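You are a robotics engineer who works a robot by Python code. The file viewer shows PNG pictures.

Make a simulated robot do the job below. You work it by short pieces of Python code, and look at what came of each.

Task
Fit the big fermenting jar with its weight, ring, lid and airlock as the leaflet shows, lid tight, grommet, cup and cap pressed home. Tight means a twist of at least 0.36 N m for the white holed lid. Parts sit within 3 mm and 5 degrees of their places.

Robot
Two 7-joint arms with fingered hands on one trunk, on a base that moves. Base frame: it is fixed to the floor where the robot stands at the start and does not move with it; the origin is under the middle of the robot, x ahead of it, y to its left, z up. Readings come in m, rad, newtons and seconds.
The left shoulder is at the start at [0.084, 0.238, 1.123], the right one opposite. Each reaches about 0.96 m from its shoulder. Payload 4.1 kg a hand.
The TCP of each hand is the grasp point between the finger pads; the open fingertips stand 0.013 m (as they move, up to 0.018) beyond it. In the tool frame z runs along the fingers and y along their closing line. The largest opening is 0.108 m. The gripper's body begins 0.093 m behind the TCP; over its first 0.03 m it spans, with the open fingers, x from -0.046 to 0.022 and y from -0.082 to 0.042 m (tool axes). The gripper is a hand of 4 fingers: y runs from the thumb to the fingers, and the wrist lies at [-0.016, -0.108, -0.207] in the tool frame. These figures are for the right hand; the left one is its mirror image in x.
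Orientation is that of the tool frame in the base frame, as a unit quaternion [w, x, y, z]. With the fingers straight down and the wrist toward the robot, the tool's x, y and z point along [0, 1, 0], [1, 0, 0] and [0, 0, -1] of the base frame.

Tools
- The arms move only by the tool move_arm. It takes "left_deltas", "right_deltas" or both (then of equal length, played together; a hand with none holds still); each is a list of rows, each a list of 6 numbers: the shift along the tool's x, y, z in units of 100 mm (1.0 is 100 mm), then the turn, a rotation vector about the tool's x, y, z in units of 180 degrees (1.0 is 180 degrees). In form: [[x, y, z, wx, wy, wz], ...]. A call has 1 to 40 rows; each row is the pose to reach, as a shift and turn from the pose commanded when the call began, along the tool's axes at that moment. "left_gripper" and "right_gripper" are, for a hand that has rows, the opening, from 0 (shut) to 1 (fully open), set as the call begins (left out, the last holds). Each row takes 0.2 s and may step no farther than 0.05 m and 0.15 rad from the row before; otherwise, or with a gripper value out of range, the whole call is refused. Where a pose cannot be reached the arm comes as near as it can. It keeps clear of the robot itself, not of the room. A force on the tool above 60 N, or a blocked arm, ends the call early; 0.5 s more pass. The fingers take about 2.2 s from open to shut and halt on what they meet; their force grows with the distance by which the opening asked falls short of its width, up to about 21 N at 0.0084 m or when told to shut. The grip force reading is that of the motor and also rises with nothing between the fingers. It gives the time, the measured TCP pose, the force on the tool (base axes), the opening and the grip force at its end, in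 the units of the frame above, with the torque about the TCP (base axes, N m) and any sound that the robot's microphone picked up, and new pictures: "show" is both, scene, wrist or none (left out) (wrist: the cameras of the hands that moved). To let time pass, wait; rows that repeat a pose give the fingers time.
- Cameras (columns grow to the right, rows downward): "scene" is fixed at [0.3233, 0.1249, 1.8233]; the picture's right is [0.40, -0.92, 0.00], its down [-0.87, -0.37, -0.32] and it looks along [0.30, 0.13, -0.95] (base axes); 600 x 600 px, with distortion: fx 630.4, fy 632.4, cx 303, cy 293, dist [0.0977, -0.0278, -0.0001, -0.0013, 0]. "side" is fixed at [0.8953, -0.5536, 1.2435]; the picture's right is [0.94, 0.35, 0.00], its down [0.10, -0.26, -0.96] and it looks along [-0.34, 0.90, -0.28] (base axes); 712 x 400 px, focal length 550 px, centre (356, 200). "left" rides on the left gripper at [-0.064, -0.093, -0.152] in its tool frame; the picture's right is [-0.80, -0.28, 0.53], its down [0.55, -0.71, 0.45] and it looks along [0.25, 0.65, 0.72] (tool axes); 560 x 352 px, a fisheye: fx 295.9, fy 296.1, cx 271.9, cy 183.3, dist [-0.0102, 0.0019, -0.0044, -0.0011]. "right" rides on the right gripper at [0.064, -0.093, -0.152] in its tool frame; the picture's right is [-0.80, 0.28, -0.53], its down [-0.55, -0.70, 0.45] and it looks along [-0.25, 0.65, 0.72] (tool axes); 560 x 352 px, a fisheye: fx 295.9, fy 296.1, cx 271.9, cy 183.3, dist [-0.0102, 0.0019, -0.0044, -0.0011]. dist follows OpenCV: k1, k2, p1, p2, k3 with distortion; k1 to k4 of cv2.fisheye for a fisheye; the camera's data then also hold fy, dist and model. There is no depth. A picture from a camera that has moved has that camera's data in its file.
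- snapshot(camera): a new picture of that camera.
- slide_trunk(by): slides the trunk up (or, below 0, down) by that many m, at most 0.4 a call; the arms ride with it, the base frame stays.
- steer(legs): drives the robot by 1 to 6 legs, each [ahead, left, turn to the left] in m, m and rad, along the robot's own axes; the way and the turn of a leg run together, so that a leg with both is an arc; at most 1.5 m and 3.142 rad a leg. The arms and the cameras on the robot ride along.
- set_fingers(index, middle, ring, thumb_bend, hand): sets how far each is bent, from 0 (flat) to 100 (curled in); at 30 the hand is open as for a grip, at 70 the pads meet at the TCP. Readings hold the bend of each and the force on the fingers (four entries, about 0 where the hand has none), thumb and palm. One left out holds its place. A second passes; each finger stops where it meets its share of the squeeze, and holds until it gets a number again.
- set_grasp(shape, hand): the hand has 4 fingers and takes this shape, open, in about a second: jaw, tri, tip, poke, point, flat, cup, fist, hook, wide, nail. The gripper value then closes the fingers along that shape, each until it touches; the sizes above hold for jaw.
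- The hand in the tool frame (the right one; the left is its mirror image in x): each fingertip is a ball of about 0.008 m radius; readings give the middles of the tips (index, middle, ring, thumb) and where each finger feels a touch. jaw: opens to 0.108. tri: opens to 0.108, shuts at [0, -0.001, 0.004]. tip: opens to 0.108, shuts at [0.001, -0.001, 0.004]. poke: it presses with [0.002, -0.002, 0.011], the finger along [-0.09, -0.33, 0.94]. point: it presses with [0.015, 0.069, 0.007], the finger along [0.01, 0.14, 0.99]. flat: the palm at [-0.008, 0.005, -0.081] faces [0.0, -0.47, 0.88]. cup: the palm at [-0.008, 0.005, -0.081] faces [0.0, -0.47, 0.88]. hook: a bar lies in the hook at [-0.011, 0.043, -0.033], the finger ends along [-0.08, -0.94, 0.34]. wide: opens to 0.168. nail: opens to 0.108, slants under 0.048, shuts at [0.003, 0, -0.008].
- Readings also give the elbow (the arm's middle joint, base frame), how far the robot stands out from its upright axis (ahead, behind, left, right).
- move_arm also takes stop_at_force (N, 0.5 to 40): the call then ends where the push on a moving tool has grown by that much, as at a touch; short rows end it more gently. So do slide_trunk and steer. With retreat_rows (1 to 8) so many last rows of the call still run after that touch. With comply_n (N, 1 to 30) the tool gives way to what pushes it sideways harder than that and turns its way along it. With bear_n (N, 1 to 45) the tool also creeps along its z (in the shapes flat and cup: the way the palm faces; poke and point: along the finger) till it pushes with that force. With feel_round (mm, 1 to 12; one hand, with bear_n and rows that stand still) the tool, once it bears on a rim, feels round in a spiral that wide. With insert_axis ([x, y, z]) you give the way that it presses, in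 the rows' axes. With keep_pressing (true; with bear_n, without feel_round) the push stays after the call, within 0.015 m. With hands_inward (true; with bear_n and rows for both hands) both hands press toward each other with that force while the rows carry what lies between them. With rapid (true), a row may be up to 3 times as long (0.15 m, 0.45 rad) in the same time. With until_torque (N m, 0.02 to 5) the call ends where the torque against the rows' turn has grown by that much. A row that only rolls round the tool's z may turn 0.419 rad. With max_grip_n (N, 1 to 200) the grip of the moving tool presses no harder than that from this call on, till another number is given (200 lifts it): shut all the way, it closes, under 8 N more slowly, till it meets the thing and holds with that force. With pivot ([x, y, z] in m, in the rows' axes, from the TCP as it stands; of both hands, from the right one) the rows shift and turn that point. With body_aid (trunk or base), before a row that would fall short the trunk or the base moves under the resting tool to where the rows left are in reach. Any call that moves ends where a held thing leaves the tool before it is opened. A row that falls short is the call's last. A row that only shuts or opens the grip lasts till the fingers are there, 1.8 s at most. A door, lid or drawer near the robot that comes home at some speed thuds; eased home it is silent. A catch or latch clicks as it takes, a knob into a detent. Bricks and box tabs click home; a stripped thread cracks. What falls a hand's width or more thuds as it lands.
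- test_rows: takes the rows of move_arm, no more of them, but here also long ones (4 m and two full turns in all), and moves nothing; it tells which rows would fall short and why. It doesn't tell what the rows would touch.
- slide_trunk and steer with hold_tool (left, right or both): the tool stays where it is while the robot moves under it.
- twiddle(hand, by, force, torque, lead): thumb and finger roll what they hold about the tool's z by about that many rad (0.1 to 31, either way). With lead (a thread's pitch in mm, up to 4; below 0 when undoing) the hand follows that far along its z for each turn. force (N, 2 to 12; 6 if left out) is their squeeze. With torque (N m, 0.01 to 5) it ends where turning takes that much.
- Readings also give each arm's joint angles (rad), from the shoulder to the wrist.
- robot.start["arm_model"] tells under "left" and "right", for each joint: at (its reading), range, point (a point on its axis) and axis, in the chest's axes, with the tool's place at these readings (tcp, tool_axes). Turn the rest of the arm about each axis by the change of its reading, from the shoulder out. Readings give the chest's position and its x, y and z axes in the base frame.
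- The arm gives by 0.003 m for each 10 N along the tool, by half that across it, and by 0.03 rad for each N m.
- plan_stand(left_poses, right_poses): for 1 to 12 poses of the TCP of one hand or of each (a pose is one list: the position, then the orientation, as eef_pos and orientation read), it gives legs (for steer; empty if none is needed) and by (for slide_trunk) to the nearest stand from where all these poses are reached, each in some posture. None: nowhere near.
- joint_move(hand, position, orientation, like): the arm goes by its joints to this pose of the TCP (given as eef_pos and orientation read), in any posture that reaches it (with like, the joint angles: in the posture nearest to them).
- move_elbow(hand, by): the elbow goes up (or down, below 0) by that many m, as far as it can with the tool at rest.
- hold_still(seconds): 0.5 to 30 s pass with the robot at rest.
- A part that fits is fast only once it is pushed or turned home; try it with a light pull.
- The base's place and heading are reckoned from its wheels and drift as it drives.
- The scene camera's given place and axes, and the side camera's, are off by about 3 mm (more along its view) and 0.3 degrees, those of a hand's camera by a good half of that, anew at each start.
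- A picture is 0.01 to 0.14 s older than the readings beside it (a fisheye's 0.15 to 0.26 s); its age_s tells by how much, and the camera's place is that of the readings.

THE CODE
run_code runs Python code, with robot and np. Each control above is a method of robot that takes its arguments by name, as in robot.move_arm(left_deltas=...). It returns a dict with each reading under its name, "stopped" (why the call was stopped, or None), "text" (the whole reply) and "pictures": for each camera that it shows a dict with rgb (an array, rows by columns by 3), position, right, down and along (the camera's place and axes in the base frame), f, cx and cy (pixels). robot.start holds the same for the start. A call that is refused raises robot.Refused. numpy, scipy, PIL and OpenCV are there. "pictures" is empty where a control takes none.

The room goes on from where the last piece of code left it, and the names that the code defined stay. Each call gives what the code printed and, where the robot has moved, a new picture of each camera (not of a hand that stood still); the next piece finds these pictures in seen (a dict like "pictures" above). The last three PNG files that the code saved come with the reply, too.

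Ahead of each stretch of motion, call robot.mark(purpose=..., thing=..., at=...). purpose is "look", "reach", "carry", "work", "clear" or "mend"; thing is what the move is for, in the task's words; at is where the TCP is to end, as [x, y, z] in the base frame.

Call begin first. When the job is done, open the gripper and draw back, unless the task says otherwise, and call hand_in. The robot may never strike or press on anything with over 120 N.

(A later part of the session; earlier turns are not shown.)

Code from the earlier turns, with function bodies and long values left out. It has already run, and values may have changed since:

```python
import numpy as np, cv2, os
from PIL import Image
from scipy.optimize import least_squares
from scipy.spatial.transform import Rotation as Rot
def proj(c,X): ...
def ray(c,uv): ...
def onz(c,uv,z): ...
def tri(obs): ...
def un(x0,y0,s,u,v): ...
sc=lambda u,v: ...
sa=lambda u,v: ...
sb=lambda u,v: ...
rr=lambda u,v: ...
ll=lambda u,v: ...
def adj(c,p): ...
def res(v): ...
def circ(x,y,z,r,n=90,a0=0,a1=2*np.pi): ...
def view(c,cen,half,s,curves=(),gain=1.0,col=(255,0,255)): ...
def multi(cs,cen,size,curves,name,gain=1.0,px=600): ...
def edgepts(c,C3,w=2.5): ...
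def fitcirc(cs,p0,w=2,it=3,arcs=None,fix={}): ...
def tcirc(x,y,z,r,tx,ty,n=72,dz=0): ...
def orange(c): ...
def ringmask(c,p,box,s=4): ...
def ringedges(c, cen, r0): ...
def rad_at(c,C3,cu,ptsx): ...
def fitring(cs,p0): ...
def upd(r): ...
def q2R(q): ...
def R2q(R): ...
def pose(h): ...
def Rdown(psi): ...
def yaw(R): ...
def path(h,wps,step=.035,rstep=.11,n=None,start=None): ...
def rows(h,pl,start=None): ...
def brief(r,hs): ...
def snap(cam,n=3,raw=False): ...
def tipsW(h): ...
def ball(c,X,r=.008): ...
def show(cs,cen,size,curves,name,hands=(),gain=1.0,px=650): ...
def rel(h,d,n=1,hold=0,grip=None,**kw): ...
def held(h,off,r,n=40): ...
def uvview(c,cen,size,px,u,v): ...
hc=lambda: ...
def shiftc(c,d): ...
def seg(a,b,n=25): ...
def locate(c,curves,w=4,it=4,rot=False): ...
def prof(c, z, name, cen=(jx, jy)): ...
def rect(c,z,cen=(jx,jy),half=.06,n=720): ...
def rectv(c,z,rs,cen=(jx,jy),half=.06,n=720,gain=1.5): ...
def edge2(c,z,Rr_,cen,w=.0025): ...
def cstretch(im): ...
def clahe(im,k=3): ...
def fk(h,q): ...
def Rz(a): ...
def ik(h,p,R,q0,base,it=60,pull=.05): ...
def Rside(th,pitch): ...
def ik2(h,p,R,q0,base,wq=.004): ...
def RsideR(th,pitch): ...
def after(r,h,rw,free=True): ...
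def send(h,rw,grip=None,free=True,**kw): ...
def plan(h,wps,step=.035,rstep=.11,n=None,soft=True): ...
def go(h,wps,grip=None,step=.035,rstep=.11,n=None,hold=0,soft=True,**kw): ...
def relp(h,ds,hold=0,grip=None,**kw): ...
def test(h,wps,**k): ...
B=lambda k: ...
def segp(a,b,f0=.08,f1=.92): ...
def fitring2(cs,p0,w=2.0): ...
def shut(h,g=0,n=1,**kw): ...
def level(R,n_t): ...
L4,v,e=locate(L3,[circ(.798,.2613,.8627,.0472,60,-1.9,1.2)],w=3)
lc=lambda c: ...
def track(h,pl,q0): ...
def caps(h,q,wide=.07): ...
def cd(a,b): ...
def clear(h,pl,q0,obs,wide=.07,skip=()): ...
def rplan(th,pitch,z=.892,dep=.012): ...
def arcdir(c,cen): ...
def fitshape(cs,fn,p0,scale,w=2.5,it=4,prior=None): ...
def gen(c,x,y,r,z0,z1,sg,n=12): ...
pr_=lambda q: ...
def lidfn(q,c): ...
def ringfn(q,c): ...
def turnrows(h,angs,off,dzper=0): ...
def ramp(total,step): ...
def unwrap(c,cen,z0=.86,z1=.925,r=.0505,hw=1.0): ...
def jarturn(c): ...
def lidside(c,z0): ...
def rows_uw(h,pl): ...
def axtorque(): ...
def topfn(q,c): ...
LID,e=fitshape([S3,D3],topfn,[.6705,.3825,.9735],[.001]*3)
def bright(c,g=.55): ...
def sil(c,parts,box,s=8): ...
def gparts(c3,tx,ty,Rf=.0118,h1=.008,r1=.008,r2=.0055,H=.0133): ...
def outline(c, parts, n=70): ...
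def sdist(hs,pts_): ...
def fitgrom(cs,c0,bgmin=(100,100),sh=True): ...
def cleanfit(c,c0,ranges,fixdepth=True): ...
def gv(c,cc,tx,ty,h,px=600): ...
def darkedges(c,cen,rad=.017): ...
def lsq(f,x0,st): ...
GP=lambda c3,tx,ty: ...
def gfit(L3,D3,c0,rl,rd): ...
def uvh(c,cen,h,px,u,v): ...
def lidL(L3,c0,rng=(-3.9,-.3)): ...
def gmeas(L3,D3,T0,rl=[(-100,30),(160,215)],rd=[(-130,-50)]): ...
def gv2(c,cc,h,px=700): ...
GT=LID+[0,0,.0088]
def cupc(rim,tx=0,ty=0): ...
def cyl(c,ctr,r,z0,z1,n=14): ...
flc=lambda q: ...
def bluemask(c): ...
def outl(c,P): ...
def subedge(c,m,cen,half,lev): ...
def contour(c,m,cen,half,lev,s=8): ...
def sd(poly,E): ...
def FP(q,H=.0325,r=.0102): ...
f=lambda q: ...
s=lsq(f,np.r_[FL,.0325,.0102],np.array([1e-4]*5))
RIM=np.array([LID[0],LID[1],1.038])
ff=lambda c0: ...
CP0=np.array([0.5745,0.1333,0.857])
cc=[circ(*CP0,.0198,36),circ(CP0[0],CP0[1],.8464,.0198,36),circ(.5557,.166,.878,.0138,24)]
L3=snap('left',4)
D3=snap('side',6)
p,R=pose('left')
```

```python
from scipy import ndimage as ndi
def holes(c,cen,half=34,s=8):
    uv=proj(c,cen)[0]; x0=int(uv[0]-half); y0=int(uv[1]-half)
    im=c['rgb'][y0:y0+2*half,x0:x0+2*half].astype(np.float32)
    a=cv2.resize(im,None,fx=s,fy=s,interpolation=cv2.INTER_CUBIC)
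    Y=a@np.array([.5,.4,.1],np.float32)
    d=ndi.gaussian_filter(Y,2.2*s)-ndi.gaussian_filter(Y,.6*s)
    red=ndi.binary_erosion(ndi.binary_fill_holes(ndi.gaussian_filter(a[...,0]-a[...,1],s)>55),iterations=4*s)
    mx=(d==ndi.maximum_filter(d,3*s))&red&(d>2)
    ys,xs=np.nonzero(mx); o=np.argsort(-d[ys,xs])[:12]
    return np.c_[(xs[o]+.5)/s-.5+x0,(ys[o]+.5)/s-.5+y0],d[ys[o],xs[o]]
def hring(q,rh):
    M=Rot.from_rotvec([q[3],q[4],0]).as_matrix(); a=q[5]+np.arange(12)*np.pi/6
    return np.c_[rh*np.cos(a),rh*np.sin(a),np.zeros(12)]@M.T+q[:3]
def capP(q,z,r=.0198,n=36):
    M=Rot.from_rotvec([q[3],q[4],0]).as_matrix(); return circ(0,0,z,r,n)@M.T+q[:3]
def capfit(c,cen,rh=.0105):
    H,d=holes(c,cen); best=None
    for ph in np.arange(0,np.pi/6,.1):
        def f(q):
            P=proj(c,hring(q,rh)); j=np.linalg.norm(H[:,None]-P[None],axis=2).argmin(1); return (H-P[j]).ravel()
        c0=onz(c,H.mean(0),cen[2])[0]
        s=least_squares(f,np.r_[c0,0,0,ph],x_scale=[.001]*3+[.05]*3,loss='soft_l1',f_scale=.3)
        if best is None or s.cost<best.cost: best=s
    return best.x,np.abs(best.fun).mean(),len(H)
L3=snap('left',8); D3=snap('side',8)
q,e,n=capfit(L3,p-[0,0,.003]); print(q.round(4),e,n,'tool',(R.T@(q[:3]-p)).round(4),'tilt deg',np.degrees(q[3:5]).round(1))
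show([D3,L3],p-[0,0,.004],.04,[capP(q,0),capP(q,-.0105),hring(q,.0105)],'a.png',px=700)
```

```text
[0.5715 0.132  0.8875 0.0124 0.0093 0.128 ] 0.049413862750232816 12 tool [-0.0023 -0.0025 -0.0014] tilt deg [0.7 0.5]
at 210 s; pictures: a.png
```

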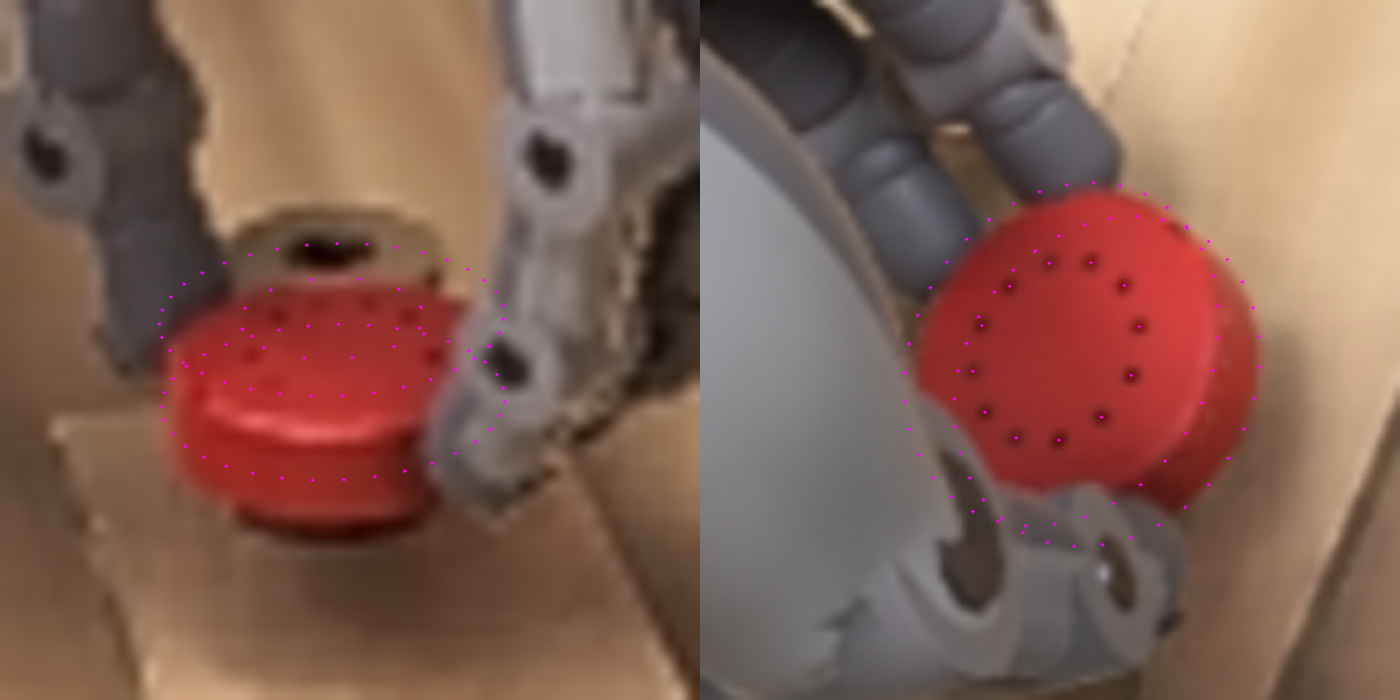

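```python
r=go('left',[([.575,.135,.915],Rdown(-7)),([.585,.16,.965],Rdown(-10)),([.615,.235,1.04],Rdown(-16)),([.655,.335,1.074],Rdown(-21)),([.6713,.3842,1.074],Rdown(-22)),([.6713,.3842,1.060],Rdown(-22))],hold=2,step=.03)
L3=snap('left',6); D3=snap('side',8); S3=snap('scene',8)
p,R=pose('left')
q,e,n=capfit(L3,p-[0,0,.003],.0108); print(q.round(4),e,n,'tool',(R.T@(q[:3]-p)).round(4),'tilt deg',np.degrees(q[3:5]).round(1))
lL=lidL(L3,LID+[.003,-.001,0])[0]; print(lL)
show([S3,D3,L3],RIM+[0,0,.0],.05,cupc(RIM)[:2],'a.png',px=480,gain=1.3)
```

```text
t 215.1 stopped: None
left p [0.6717 0.3849 1.0604] yaw -21.9 z [ 0.004 -0.002 -1.   ] F [-0.2, 0.5, -0.5] T [0.0, 0.03, 0.01] w 0.0318 gf 5.0
  tips [[-0.0105, 0.0218, 0.0038], [0.0085, 0.0213, 0.0037], [0.0273, -0.0045, -0.0698], [0.002, -0.0278, 0.0027]] ff [3.6, 3.0, 0.0, 0.0, 5.7, 0.1] bend [59.0, 60.0, 100.0, 56.0]
  q [1.976, 1.499, -1.93, 1.843, 1.777, -0.747, 0.302] elbow [0.2471, 0.5444, 1.3091]
  > left_mean force: [-0.06, -0.03, 0.04]
  > left_touch: [[-0.0078, 0.0172, 0.005], [0.0059, 0.016, 0.0043], -, [0.001, -0.0203, 0.0028]]
  > right_mean force: [-0.16, 0.32, -0.13]
  > left joints allow a turn about the tool's z of: [1.92, -3.316]
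  meas-cmd left [0.4 0.7 0.4] rot [-0.002 -0.004  0.002]
[ 0.672   0.3839  1.057   0.0171 -0.0029 -0.1515] 0.04459201085945826 12 tool [-0.0008  0.0006  0.0034] tilt deg [ 1.  -0.2]
(array([0.67371482, 0.3825626 , 0.97363521]), np.float64(0.10971015440909396))
at 215 s; pictures: scene, left, side, a.png
```

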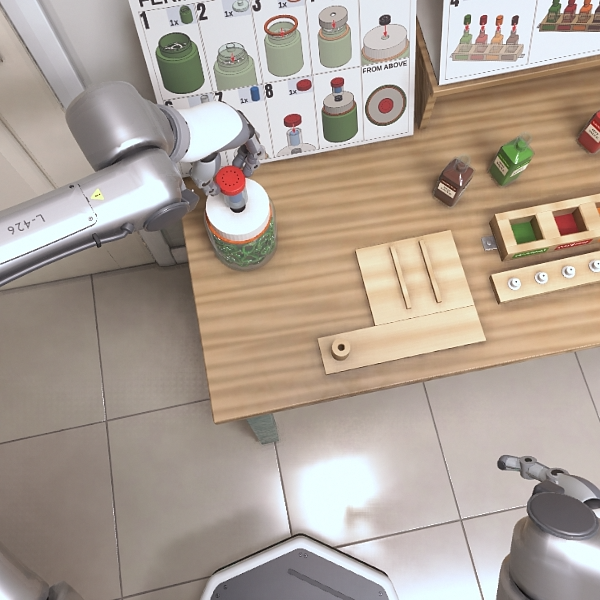

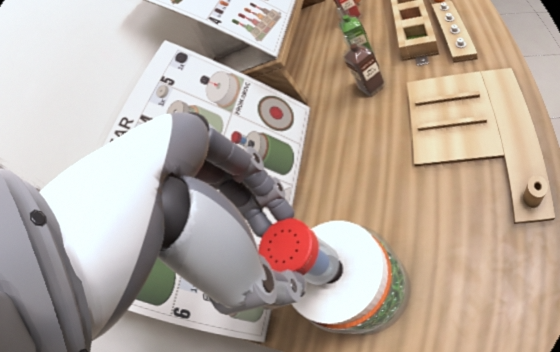

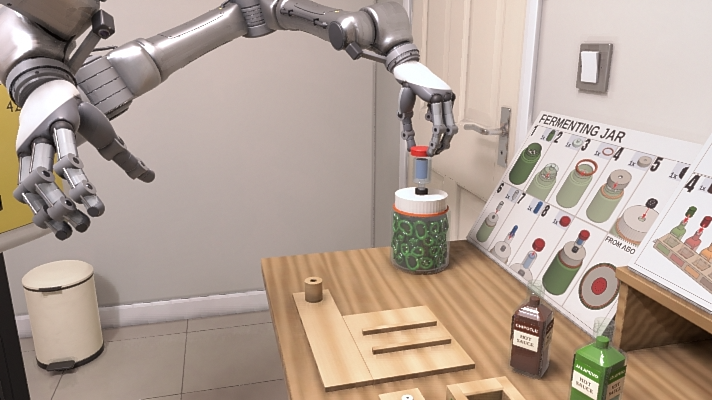

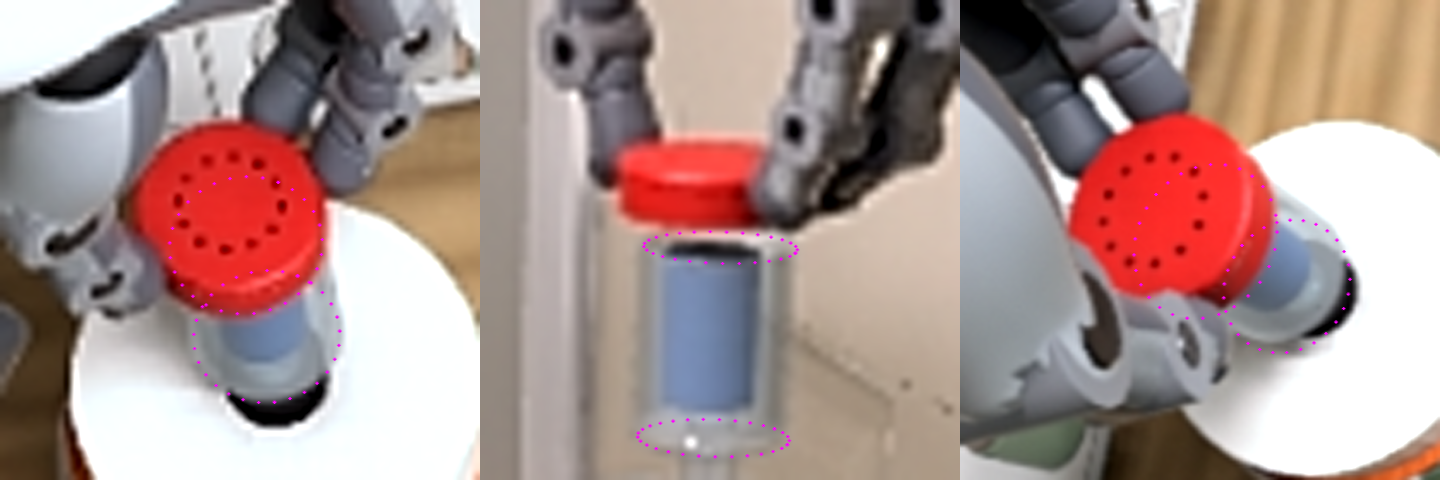

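```python
H,d=holes(S3,q[:3],20); print(len(H),d.round(1))
cS=onz(S3,H.mean(0),1.057)[0]; print('cap scene',cS.round(4))
(_,_),fn=lidL(L3,LID+[.003,-.001,0])
lS,e=fitshape([S3],lambda q,c:[circ(q[0],q[1],LID[2],.0472,60,arcdir(c,LID)+1.2,arcdir(c,LID)+5.1)],LID[:2],[.001]*2); print('lid scene',lS.round(4),e)
cu=[circ(RIM[0],RIM[1],z,.0198,40) for z in (1.057,1.0465)]+cupc(RIM)[:2]
a=view(D3,RIM+[0,0,0],24,15,cu,1.4); b=view(S3,RIM+[0,0,.01],24,15,cu+[circ(RIM[0],RIM[1],1.057,.0108,36)],1.2)
Image.fromarray(np.hstack([a,b])).save('a.png')
```

```text
12 [32.7 29.6 29.3 27.7 26.1 22.4 21.8 21.6 18.6 17.8 17.3 15. ]
cap scene [0.6696 0.385  1.057 ]
lid scene [0.6709 0.384 ] 0.10045635684622001
at 215 s; pictures: a.png
```

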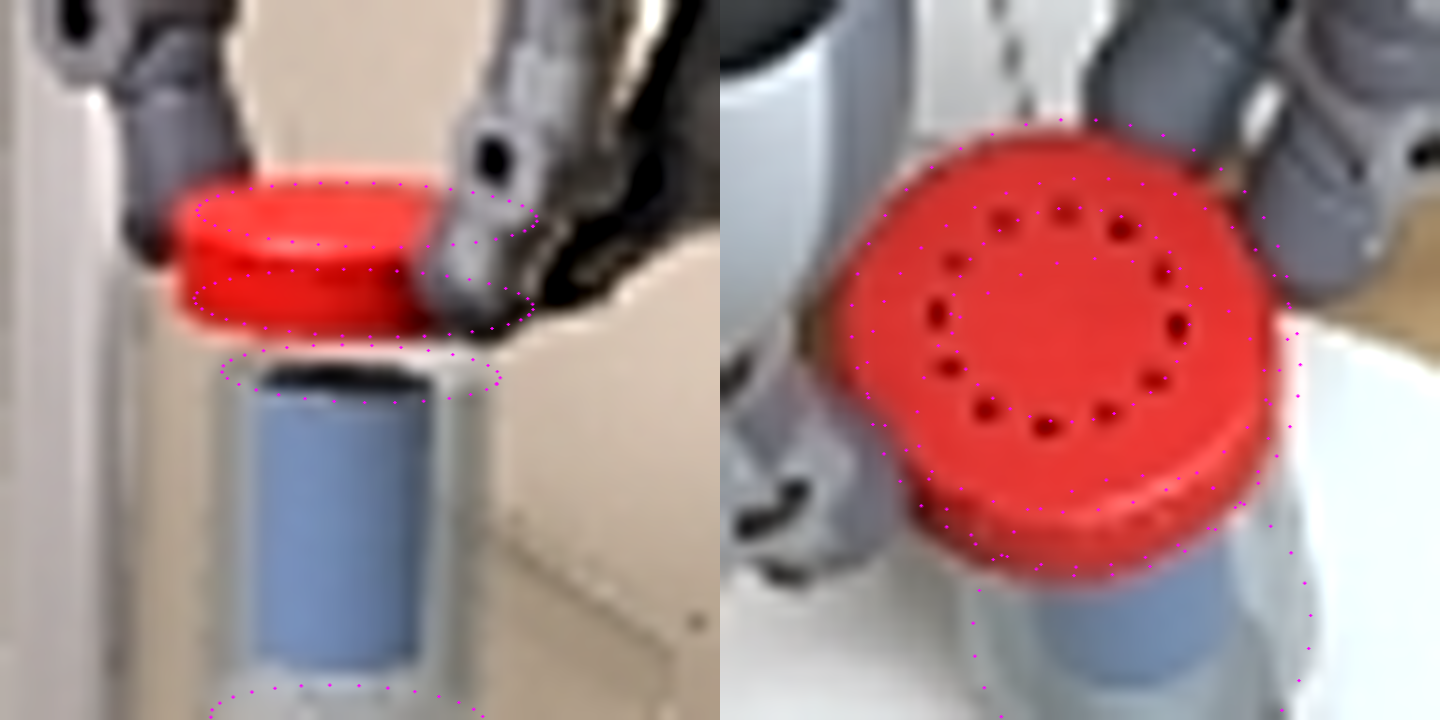

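```python
dx,dy=.0015,-.0011
r=relp('left',[[dx,dy,-.002],[dx,dy,-.0045],[dx,dy,-.007],[dx,dy,-.0095],[dx,dy,-.012],[dx,dy,-.0145],[dx,dy,-.017]],hold=1,stop_at_force=4)
L3=snap('left',6); D3=snap('side',8); S3=snap('scene',8)
p,R=pose('left')
def capm():
    p,R=pose('left')
    q,e,n=capfit(L3,np.array([.672,.383,min(p[2]-.003,1.05)]),.0108); lL=lidL(L3,LID+[.003,-.001,0])[0][0]
    print('cap-lid mm',((q[:3]-lL)*1000).round(1),round(e,2),n,'tool',(R.T@(q[:3]-p)).round(4),'tilt deg',np.degrees(q[3:5]).round(1))
capm()
show([S3,D3,L3],RIM+[0,0,-.005],.045,[],'a.png',px=480,gain=1.3)
```

```text
t 216.9 stopped: stopped in row 6 (left hand): the force on the tool changed by as much as was asked; the commanded pose now lies on the row's line, as far along as the tool got
left p [0.6725 0.3838 1.0516] yaw -21.9 z [ 0.004 -0.002 -1.   ] F [0.5, -0.1, 0.3] T [-0.02, 0.0, 0.0] w 0.031 gf 7.0
  tips [[-0.0105, 0.0217, 0.0043], [0.0085, 0.0213, 0.0037], [0.027, -0.0047, -0.0702], [0.0022, -0.0274, 0.0031]] ff [4.0, 3.3, 0.1, 0.0, 7.1, 0.0] bend [59.0, 61.0, 100.0, 57.0]
  q [1.955, 1.499, -1.929, 1.852, 1.754, -0.73, 0.316] elbow [0.2505, 0.5483, 1.3065]
  > left_touch: [[-0.0071, 0.0183, 0.0043], [0.0071, 0.0157, 0.0024], -, [0.0009, -0.0214, 0.0033]]
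  > left joints allow a turn about the tool's z of: [1.92, -3.316]
  > heard: pop
  > stopped in row 6 (left hand): the force on the tool changed by as much as was asked; the commanded pose now lies on the row's line, as far along as the tool got
cap-lid mm [-0.3  0.1 74.4] 0.06 12 tool [-0.0002 -0.0002  0.0017] tilt deg [ 3.4 -2.9]
at 217 s; pictures: scene, left, side, a.png
```

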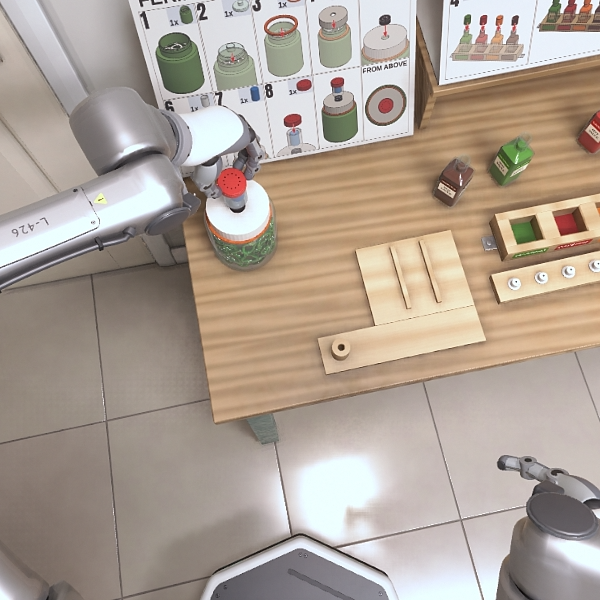

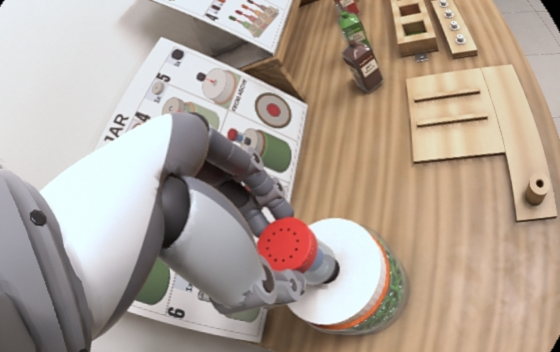

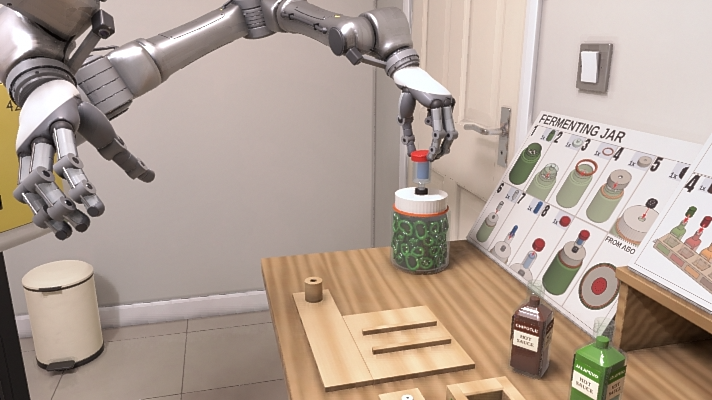

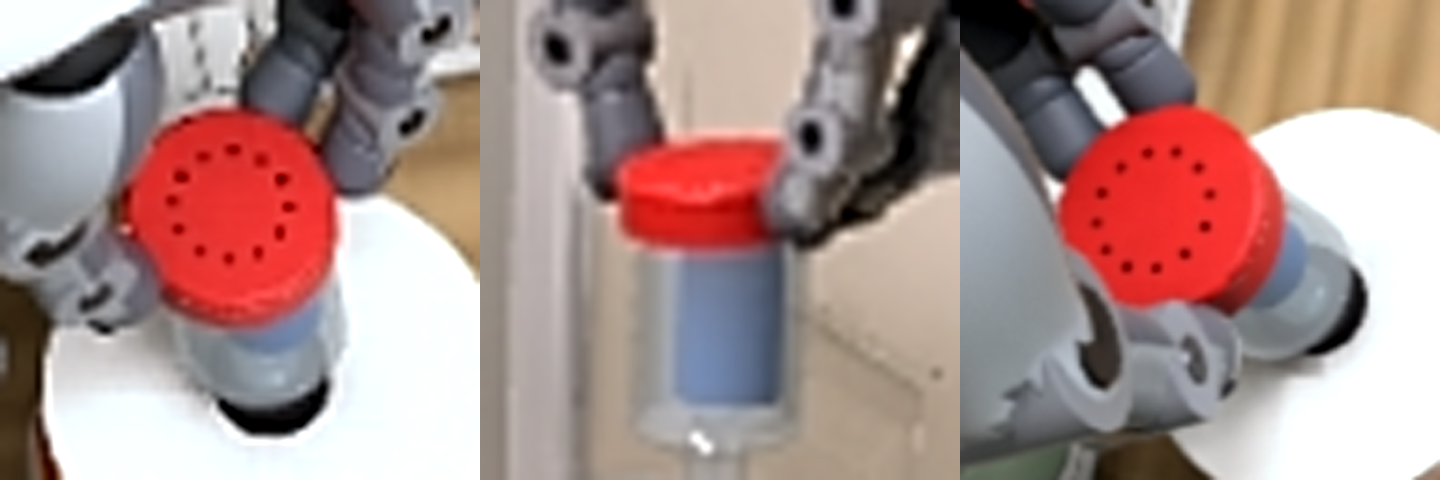

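```python
print(r['text'])
Dp=D3; D3=snap('side',14); L3=snap('left',8); S3=snap('scene',8)
cu=cupc(RIM)
a=view(D3,RIM+[0,0,-.022],28,12.5,[],1.6); b=view(D3,RIM+[0,0,-.022],28,12.5,cu+[circ(*GT,.012,30)],1.6)
Image.fromarray(np.hstack([a,b])).save('a.png')
lL=lidL(L3,LID+[.003,-.001,0])[0][0]; rimL=lL+[0,0,.064]
a=view(L3,rimL+[0,0,-.015],44,8,[],1.3); b=view(L3,rimL+[0,0,-.015],44,8,cupc(rimL)[:2]+[circ(rimL[0],rimL[1],rimL[2]-.035,.0103,24)],1.3)
Image.fromarray(np.hstack([a,b])).save('b.png')
capm()
```

```text
t: 216.9
left_eef_pos: [0.6725, 0.3838, 1.0516]
left_orientation: [0.002, 0.828, 0.56, 0.001]
left_contact_force: [0.5, -0.1, 0.3]
left_torque: [-0.02, 0.0, 0.0]
left_grip_width: 0.031
left_grasp_force: 7.0
left_shape: tri
left_bend: [59.0, 61.0, 100.0, 57.0]
left_finger forces: [4.0, 3.3, 0.1, 0.0, 7.1, 0.0]
left_fingertips: [[-0.0105, 0.0217, 0.0043], [0.0085, 0.0213, 0.0037], [0.027, -0.0047, -0.0702], [0.0022, -0.0274, 0.0031]]
left_touch: [[-0.0071, 0.0183, 0.0043], [0.0071, 0.0157, 0.0024], -, [0.0009, -0.0214, 0.0033]]
left_joint angles: [1.955, 1.499, -1.929, 1.852, 1.754, -0.73, 0.316]
left_elbow: [0.2505, 0.5483, 1.3065]
right_eef_pos: [0.4984, -0.1324, 1.0886]
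right_orientation: [-0.067, 0.923, 0.175, 0.335]
right_contact_force: [0.3, -0.6, -0.3]
right_torque: [-0.01, 0.0, -0.01]
right_grip_width: 0.1503
right_grasp_force: 0.1
right_shape: wide
right_bend: [18.0, 19.0, 17.0, 0.0]
right_finger forces: [0.1, 0.1, 0.0, 0.0, 0.0, 0.0]
right_fingertips: [[0.009, 0.0833, -0.0109], [-0.0101, 0.0836, -0.011], [-0.0271, 0.0842, -0.015], [-0.0095, -0.0818, -0.0113]]
right_joint angles: [2.14, 0.967, -1.604, 2.327, -1.796, 1.738, 0.019]
right_elbow: [0.3617, -0.3781, 1.385]
left joints allow a turn about the tool's z of: [1.92, -3.316]
trunk travel left (down, up): [-0.631, 0.309]
robot x, y, heading: [0.0014, -0.0012, -0.004]
stands out: [0.737, 0.289, 0.631, 0.452]
chest position: [0.0037, 0.0011, 1.1241]
chest axes: [[1.0, 0.0, -0.0035], [0.0, 1.0, -0.0011], [0.0035, 0.0011, 1.0]]
heard: pop
stopped in row 6 (left hand): the force on the tool changed by as much as was asked; the commanded pose now lies on the row's line, as far along as the tool got
cap-lid mm [-0.4  0.1 74.5] 0.06 12 tool [-0.0003 -0.0002  0.0016] tilt deg [ 3.5 -3.1]
at 217 s; pictures: a.png, b.png
```

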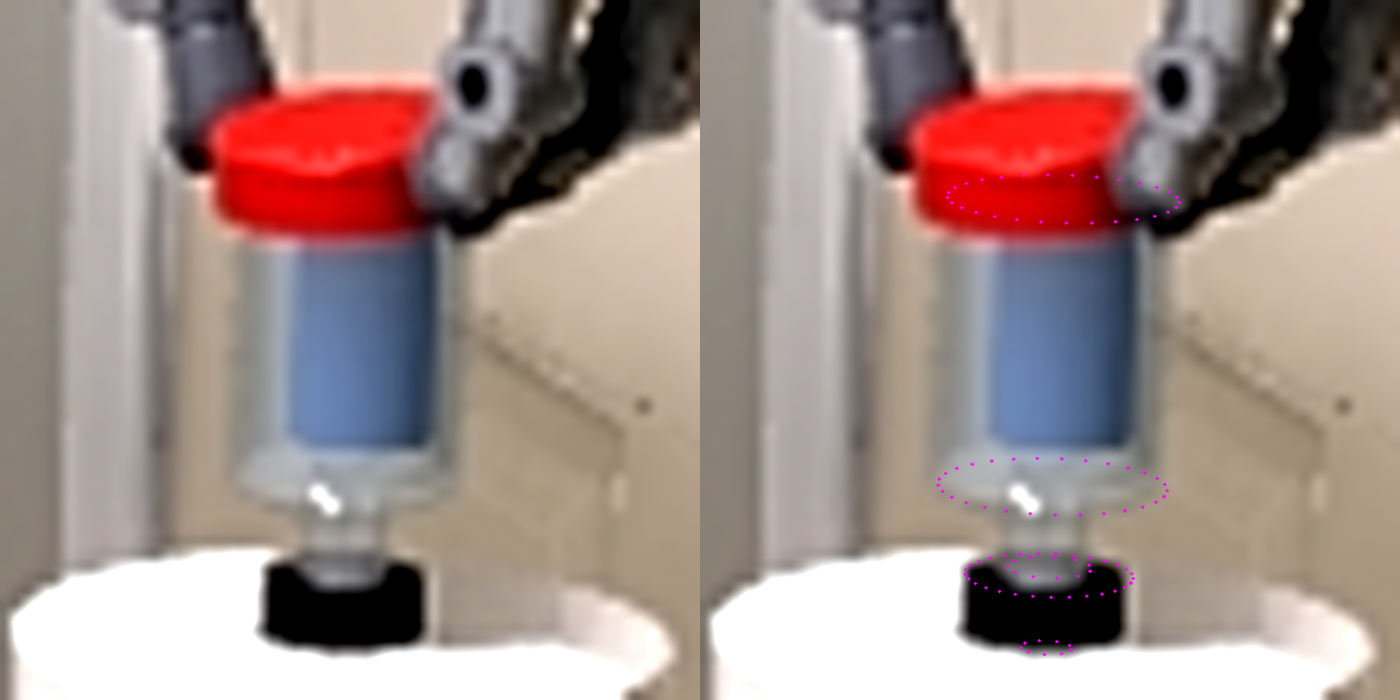

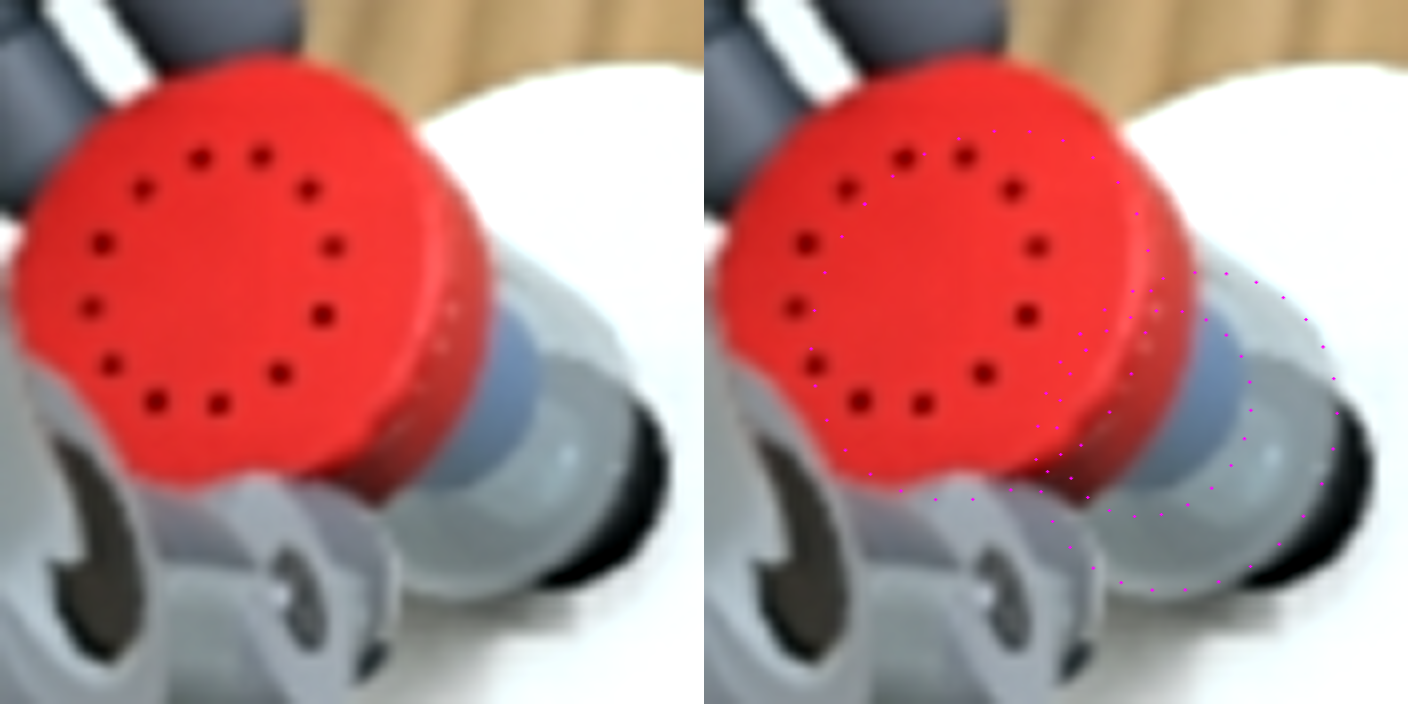

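```python
D3=snap('side',20); S3=snap('scene',16); L3=snap('left',12)
def prof(c,ctr,z,s=np.linspace(-.024,.024,193),dz=.003):
    d=np.array(ctr[:2])-np.asarray(c['position'])[:2]; d/=np.linalg.norm(d); sr=np.array([d[1],-d[0]])
    out=[]
    for zz in np.linspace(z-dz,z+dz,7):
        P=np.c_[np.array(ctr[:2])+s[:,None]*sr,np.full(len(s),zz)]; uv=proj(c,P)
        out.append(np.stack([ndi.map_coordinates(c['rgb'][...,k].astype(float),[uv[:,1],uv[:,0]],order=3) for k in range(3)],1))
    return s,np.mean(out,0),sr
import matplotlib; matplotlib.use('Agg')
import matplotlib.pyplot as plt
fig,ax=plt.subplots(2,1,figsize=(13,9))
for z in (1.027,1.018,1.009):
    s,v,sr=prof(D3,LID,z); ax[0].plot(s*1000,v@[.3,.6,.1],label=str(z)); ax[1].plot(s*1000,v[:,2]-v[:,0])
s,v,sr=prof(D3,LID,.9775,dz=.001); ax[0].plot(s*1000,v@[.3,.6,.1]*.3+110,'k',label='grommet')
for a_ in ax: a_.grid(); a_.set_xticks(range(-24,25,2))
ax[0].legend(); fig.tight_layout(); fig.savefig('a.png',dpi=100); print(sr)
```

```text
Traceback (most recent call last):
  File "code108", line 9, in <module>
    import matplotlib; matplotlib.use('Agg')
    ^^^^^^^^^^^^^^^^^
ModuleNotFoundError: No module named 'matplotlib'
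at 217 s; pictures: none, as the robot has not moved
```

```python
def plot(curves,s,W=1300,H=420):
    im=np.full((H,W,3),255,np.uint8); lo=min(c.min() for c in curves); hi=max(c.max() for c in curves)
    X=lambda x:(x-s[0])/(s[-1]-s[0])*(W-1)
    for k in range(int(s[0]*1000),int(s[-1]*1000)+1,2):
        x=int(X(k/1000)); cv2.line(im,(x,0),(x,H),(220,220,220) if k else (150,150,150),1); cv2.putText(im,str(k),(x-10,H-4),0,.45,(0,0,0))
    for c,col in zip(curves,[(255,0,0),(0,160,0),(0,0,255),(0,0,0),(200,0,200)]):
        P=np.c_[X(s),(hi-c)/(hi-lo)*(H-30)+5].astype(np.int32); cv2.polylines(im,[P],False,col,1,cv2.LINE_AA)
    return im
Y=[];B=[]
for z in (1.027,1.018,1.009):
    s,v,sr=prof(D3,LID,z); Y.append(v@[.3,.6,.1]); B.append(v[:,2]-v[:,0])
s,v,sr=prof(D3,LID,.9775,dz=.001); Y.append(v@[.3,.6,.1]*.25+130)
s,v,sr=prof(D3,LID,1.0405,dz=.001); B.append((v[:,0]-v[:,1])*.3-30)
Image.fromarray(np.vstack([plot(Y,s),plot(B,s)])).save('a.png'); print(sr)
fo=np.array([.002,-.0012])
ff=lambda c0:[circ(c0[0]+fo[0],c0[1]+fo[1],c0[2]-.0345,.0103,30)]
a=view(L3,rimL-[0,0,.035],26,13.4,cupc(rimL)[1:2]+ff(rimL),1.5); b=view(S3,RIM-[0,0,.035],18,19.3,cupc(RIM)[1:2]+ff(RIM),1.5)
Image.fromarray(np.hstack([a[:690,:690],b[:690,:690]])).save('b.png')
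```

```text
[0.97231233 0.23368513]
at 217 s; pictures: a.png, b.png
```

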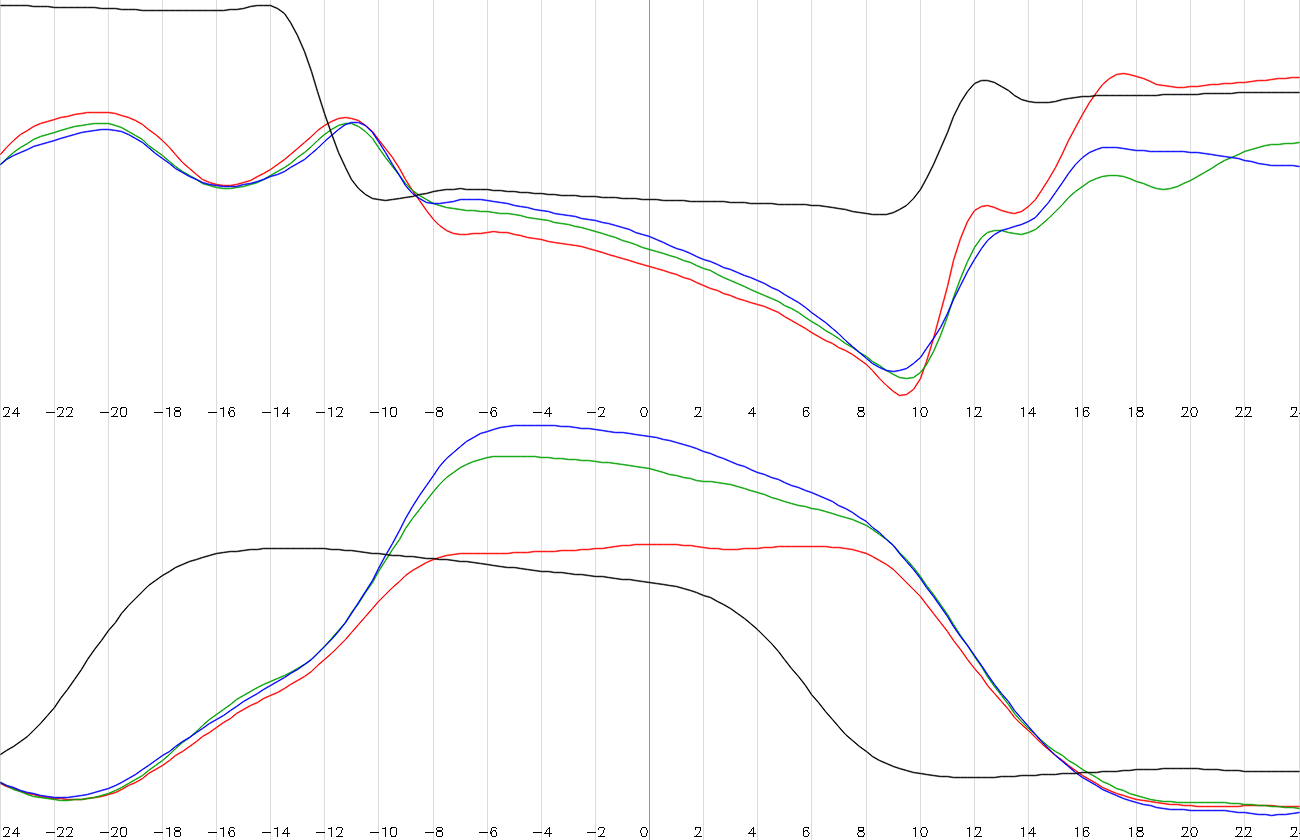

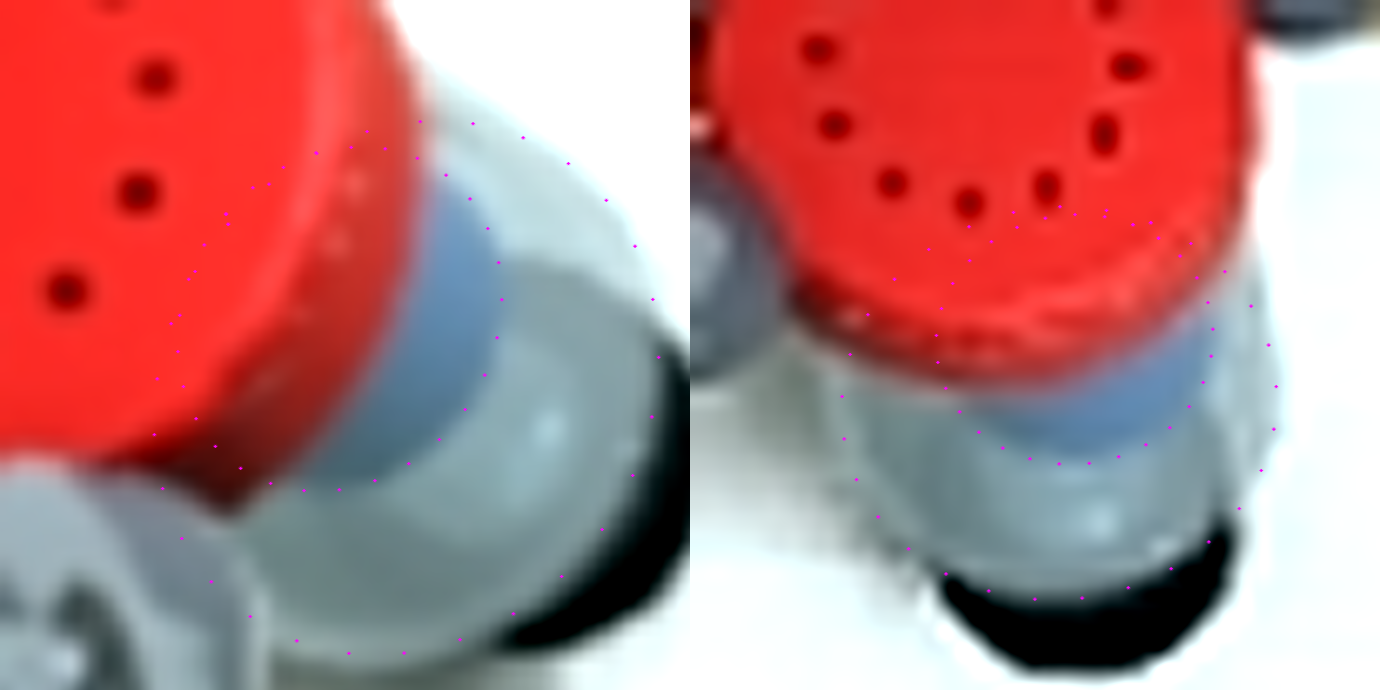

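```python
def vdir(c,P):
    d=np.array(P[:2])-np.asarray(c['position'])[:2]; return np.arctan2(d[1],d[0])
def chan(c,w):
    c2=dict(c); g=np.clip(c['rgb'].astype(float)@np.array(w[:3])+w[3],0,255); c2['rgb']=np.repeat(g[...,None],3,2); return c2
res={}
for c,ref,af in ((L3,rimL,1.05),(S3,RIM,1.0)):
    a0=vdir(c,ref)+np.pi
    cb,e1=fitshape([c],lambda q,cc_:[circ(q[0],q[1],ref[2]-.042,q[2],50,a0-1.35,a0+1.45)],np.r_[ref[:2],.0165],[.001]*3,w=1.3)
    fb,e2=fitshape([c],lambda q,cc_:[circ(q[0],q[1],ref[2]-.0345,.0103,40,a0-af,a0+af+.2)],ref[:2]+fo,[.001]*2,w=1.3)
    u=np.array([np.cos(a0-np.pi),np.sin(a0-np.pi)]); v=np.array([-u[1],u[0]])
    print(c['name'],'cup-ref',((cb[:2]-ref[:2])*1000).round(2),cb[2].round(4),round(e1,2),'float-ref',((fb-ref[:2])*1000).round(2),round(e2,2),'lateral float-cup',round((fb-cb[:2])@v*1000,2),'along',round((fb-cb[:2])@u*1000,2),v.round(3))
    res[c['name']]=[circ(cb[0],cb[1],ref[2]-.042,cb[2],50,a0-1.35,a0+1.45),circ(fb[0],fb[1],ref[2]-.0345,.0103,30,a0-af,a0+af+.2)]
a=view(L3,rimL-[0,0,.04],26,13.4,res['left'],1.5); b=view(S3,RIM-[0,0,.04],18,19.3,res['scene'],1.5)
Image.fromarray(np.hstack([a[:690,:690],b[:690,:690]])).save('b.png')
```

```text
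left cup-ref [0.01 0.29] 0.0168 0.1 float-ref [ 1.9  -1.23] 0.1 lateral float-cup -1.88 along 1.53 [-0.208  0.978]
scene cup-ref [1.35 2.42] 0.0188 0.1 float-ref [ 2.51 -1.31] 0.1 lateral float-cup -3.69 along -1.29 [-0.596  0.803]
at 217 s; pictures: b.png
```

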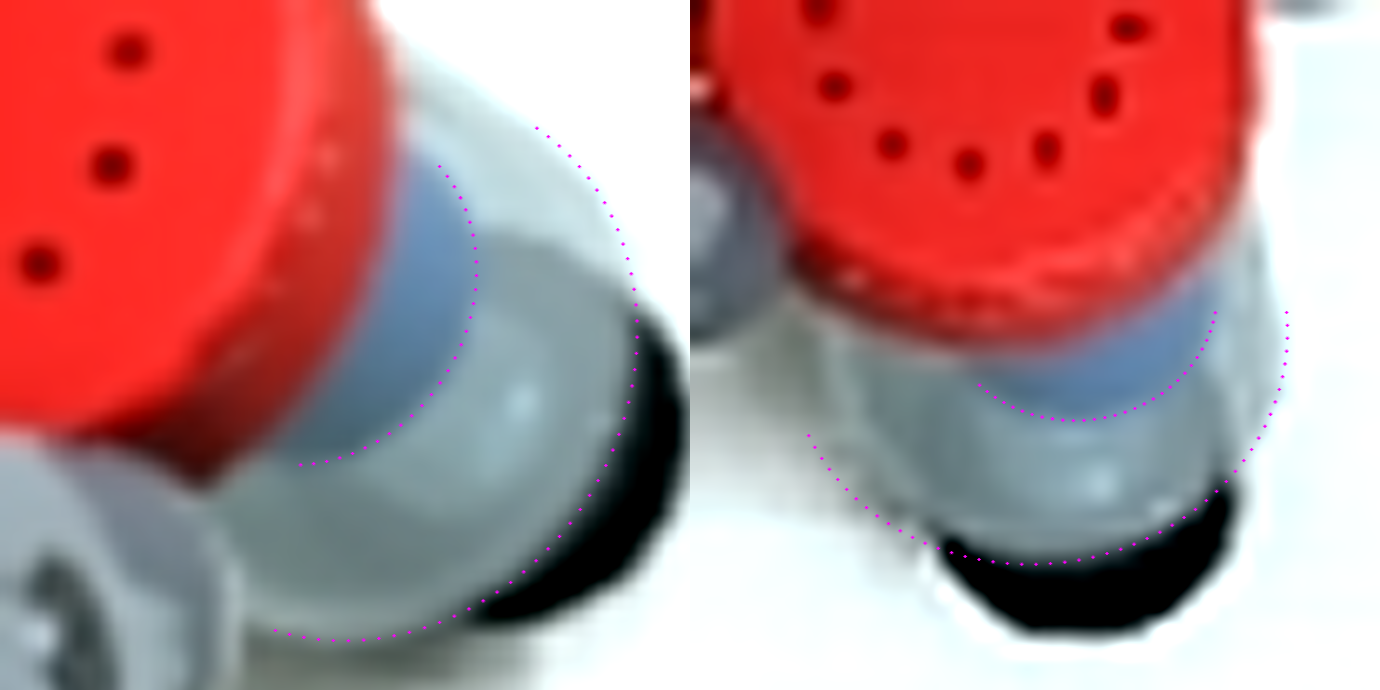

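```python
HL,_=holes(L3,np.array([.672,.383,1.048])); HS,_=holes(S3,np.array([.671,.384,1.048]),20)
lL=lidL(L3,LID+[.003,-.001,0])[0][0]
lS,e=fitshape([S3],lambda q,c:[circ(q[0],q[1],LID[2],.0472,60,arcdir(c,LID)+1.2,arcdir(c,LID)+5.1)],LID[:2],[.001]*2); lS=np.r_[lS,LID[2]]
print(lL.round(4),lS.round(4))
def f(x):
    out=[]
    for c,H,l in ((L3,HL,lL),(S3,HS,lS)):
        P=proj(c,hring(np.r_[x[:3]+l,x[3:6]],x[6])); j=np.linalg.norm(H[:,None]-P[None],axis=2).argmin(1); out.append((H-P[j]).ravel())
    return np.concatenate(out)
q0,_,_=capfit(L3,np.array([.672,.383,1.048]),.0108)
s=least_squares(f,np.r_[q0[:3]-lL,q0[3:6],.0108],x_scale=[.001]*3+[.05]*3+[.001]); x=s.x
print('cap-lid',(x[:3]*1000).round(2),np.degrees(x[3:5]).round(1),x[6].round(5),np.abs(s.fun).mean())
qL=np.r_[x[:3]+lL,x[3:6]]; qS=np.r_[x[:3]+lS,x[3:6]]
a=view(L3,qL[:3]-[0,0,.008],40,8.7,[capP(qL,0,.0195),capP(qL,-.0102,.0195)],1.2)
qD=np.r_[x[:3]+LID-np.r_[sr,0]*.0005,x[3:6]]; rD=RIM-np.r_[sr,0]*.0005+[0,0,.001]
b=view(D3,qL[:3]-[0,0,.012],16,21.75,[capP(qD,0,.0195),capP(qD,-.0102,.0195),circ(*rD,.0168,40)]+cyl(D3,rD,.0168,1.035,1.01,8),1.2,col=(0,255,255))
Image.fromarray(np.hstack([a[:690,:690],b[:690,:690]])).save('b.png')
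```

```text
[0.6725 0.3835 0.9755] [0.6709 0.384  0.974 ]
cap-lid [-1.080e+00 -5.000e-02  7.555e+01] [ 3.8 -2.9] 0.01076 0.07975076678552107
at 217 s; pictures: b.png
```

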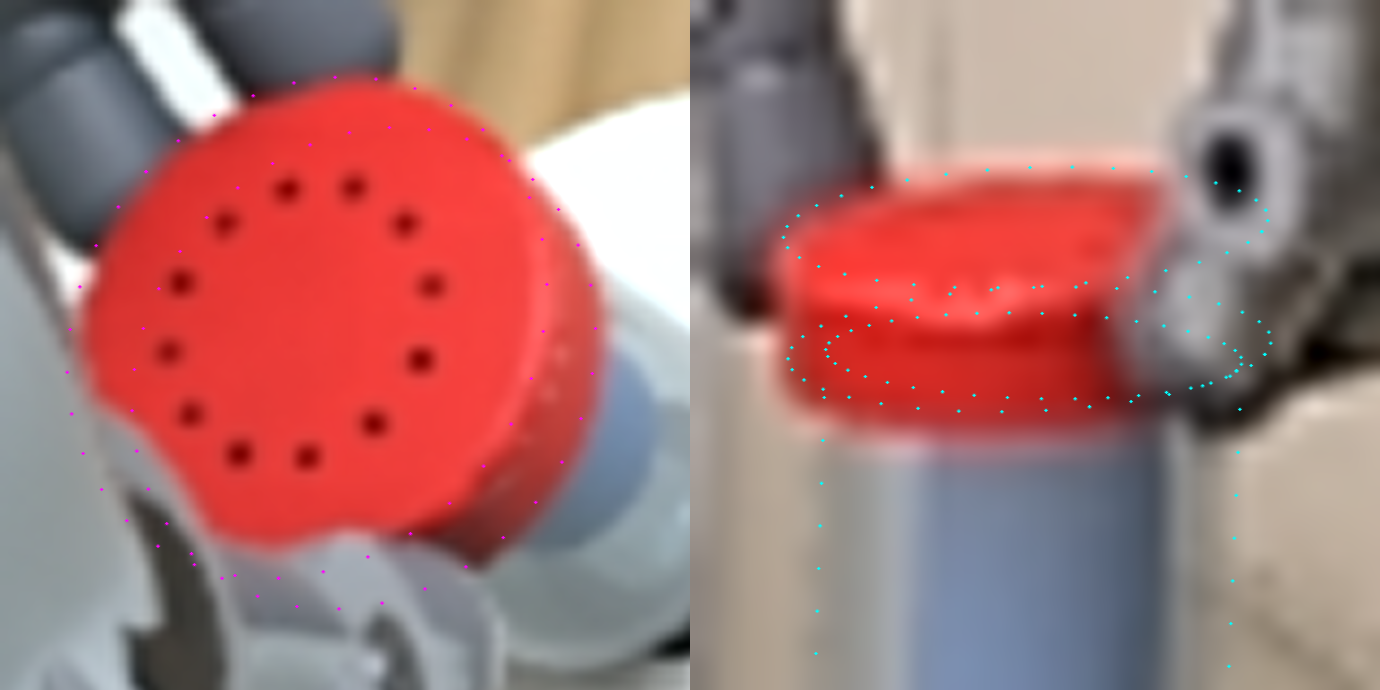

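```python
robot.mark(purpose='mend',thing='red cap',at=[0.6735,0.384,1.046])
dx,dy=.0009,.0001
r=relp('left',[[dx*.6,dy,.0003],[dx,dy,.0003],[dx,dy,-.0004],[dx,dy,-.0014],[dx,dy,-.0024],[dx,dy,-.0034],[dx,dy,-.0044]],hold=1,stop_at_force=1.8)
L3=snap('left',8); D3=snap('side',12); S3=snap('scene',8)
capm()
a=view(D3,RIM+[0,0,-.022],28,12.5,[],1.6); b=view(L3,rimL+[0,0,-.015],44,8,[],1.3)
Image.fromarray(np.hstack([a,b[:700]])).save('a.png')
```

```text
t 219.0 stopped: None
left p [0.6736 0.3836 1.047 ] yaw -21.9 z [ 0.004 -0.002 -1.   ] F [0.6, 0.1, 0.9] T [0.02, -0.04, 0.04] w 0.0294 gf 7.1
  tips [[-0.0096, 0.0224, 0.004], [0.0085, 0.0213, 0.0037], [0.027, -0.0047, -0.0702], [0.0017, -0.0263, 0.0035]] ff [4.8, 2.8, 0.1, 0.0, 7.2, 0.1] bend [59.0, 61.0, 100.0, 58.0]
  q [1.944, 1.496, -1.929, 1.85, 1.749, -0.721, 0.319] elbow [0.2518, 0.5441, 1.3073]
  > left_touch: [[-0.0082, 0.0169, 0.0039], [0.0068, 0.0161, 0.0031], -, [0.0004, -0.0215, 0.0041]]
  > left joints allow a turn about the tool's z of: [1.92, -3.316]
  meas-cmd left [ 0.2 -0.3 -0.2] rot [0. 0. 0.]
cap-lid mm [-0.3  0.7 71.1] 0.05 12 tool [-0.0005 -0.0006  0.0034] tilt deg [ 1.9 -3.5]
at 219 s; pictures: scene, left, side, a.png
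```

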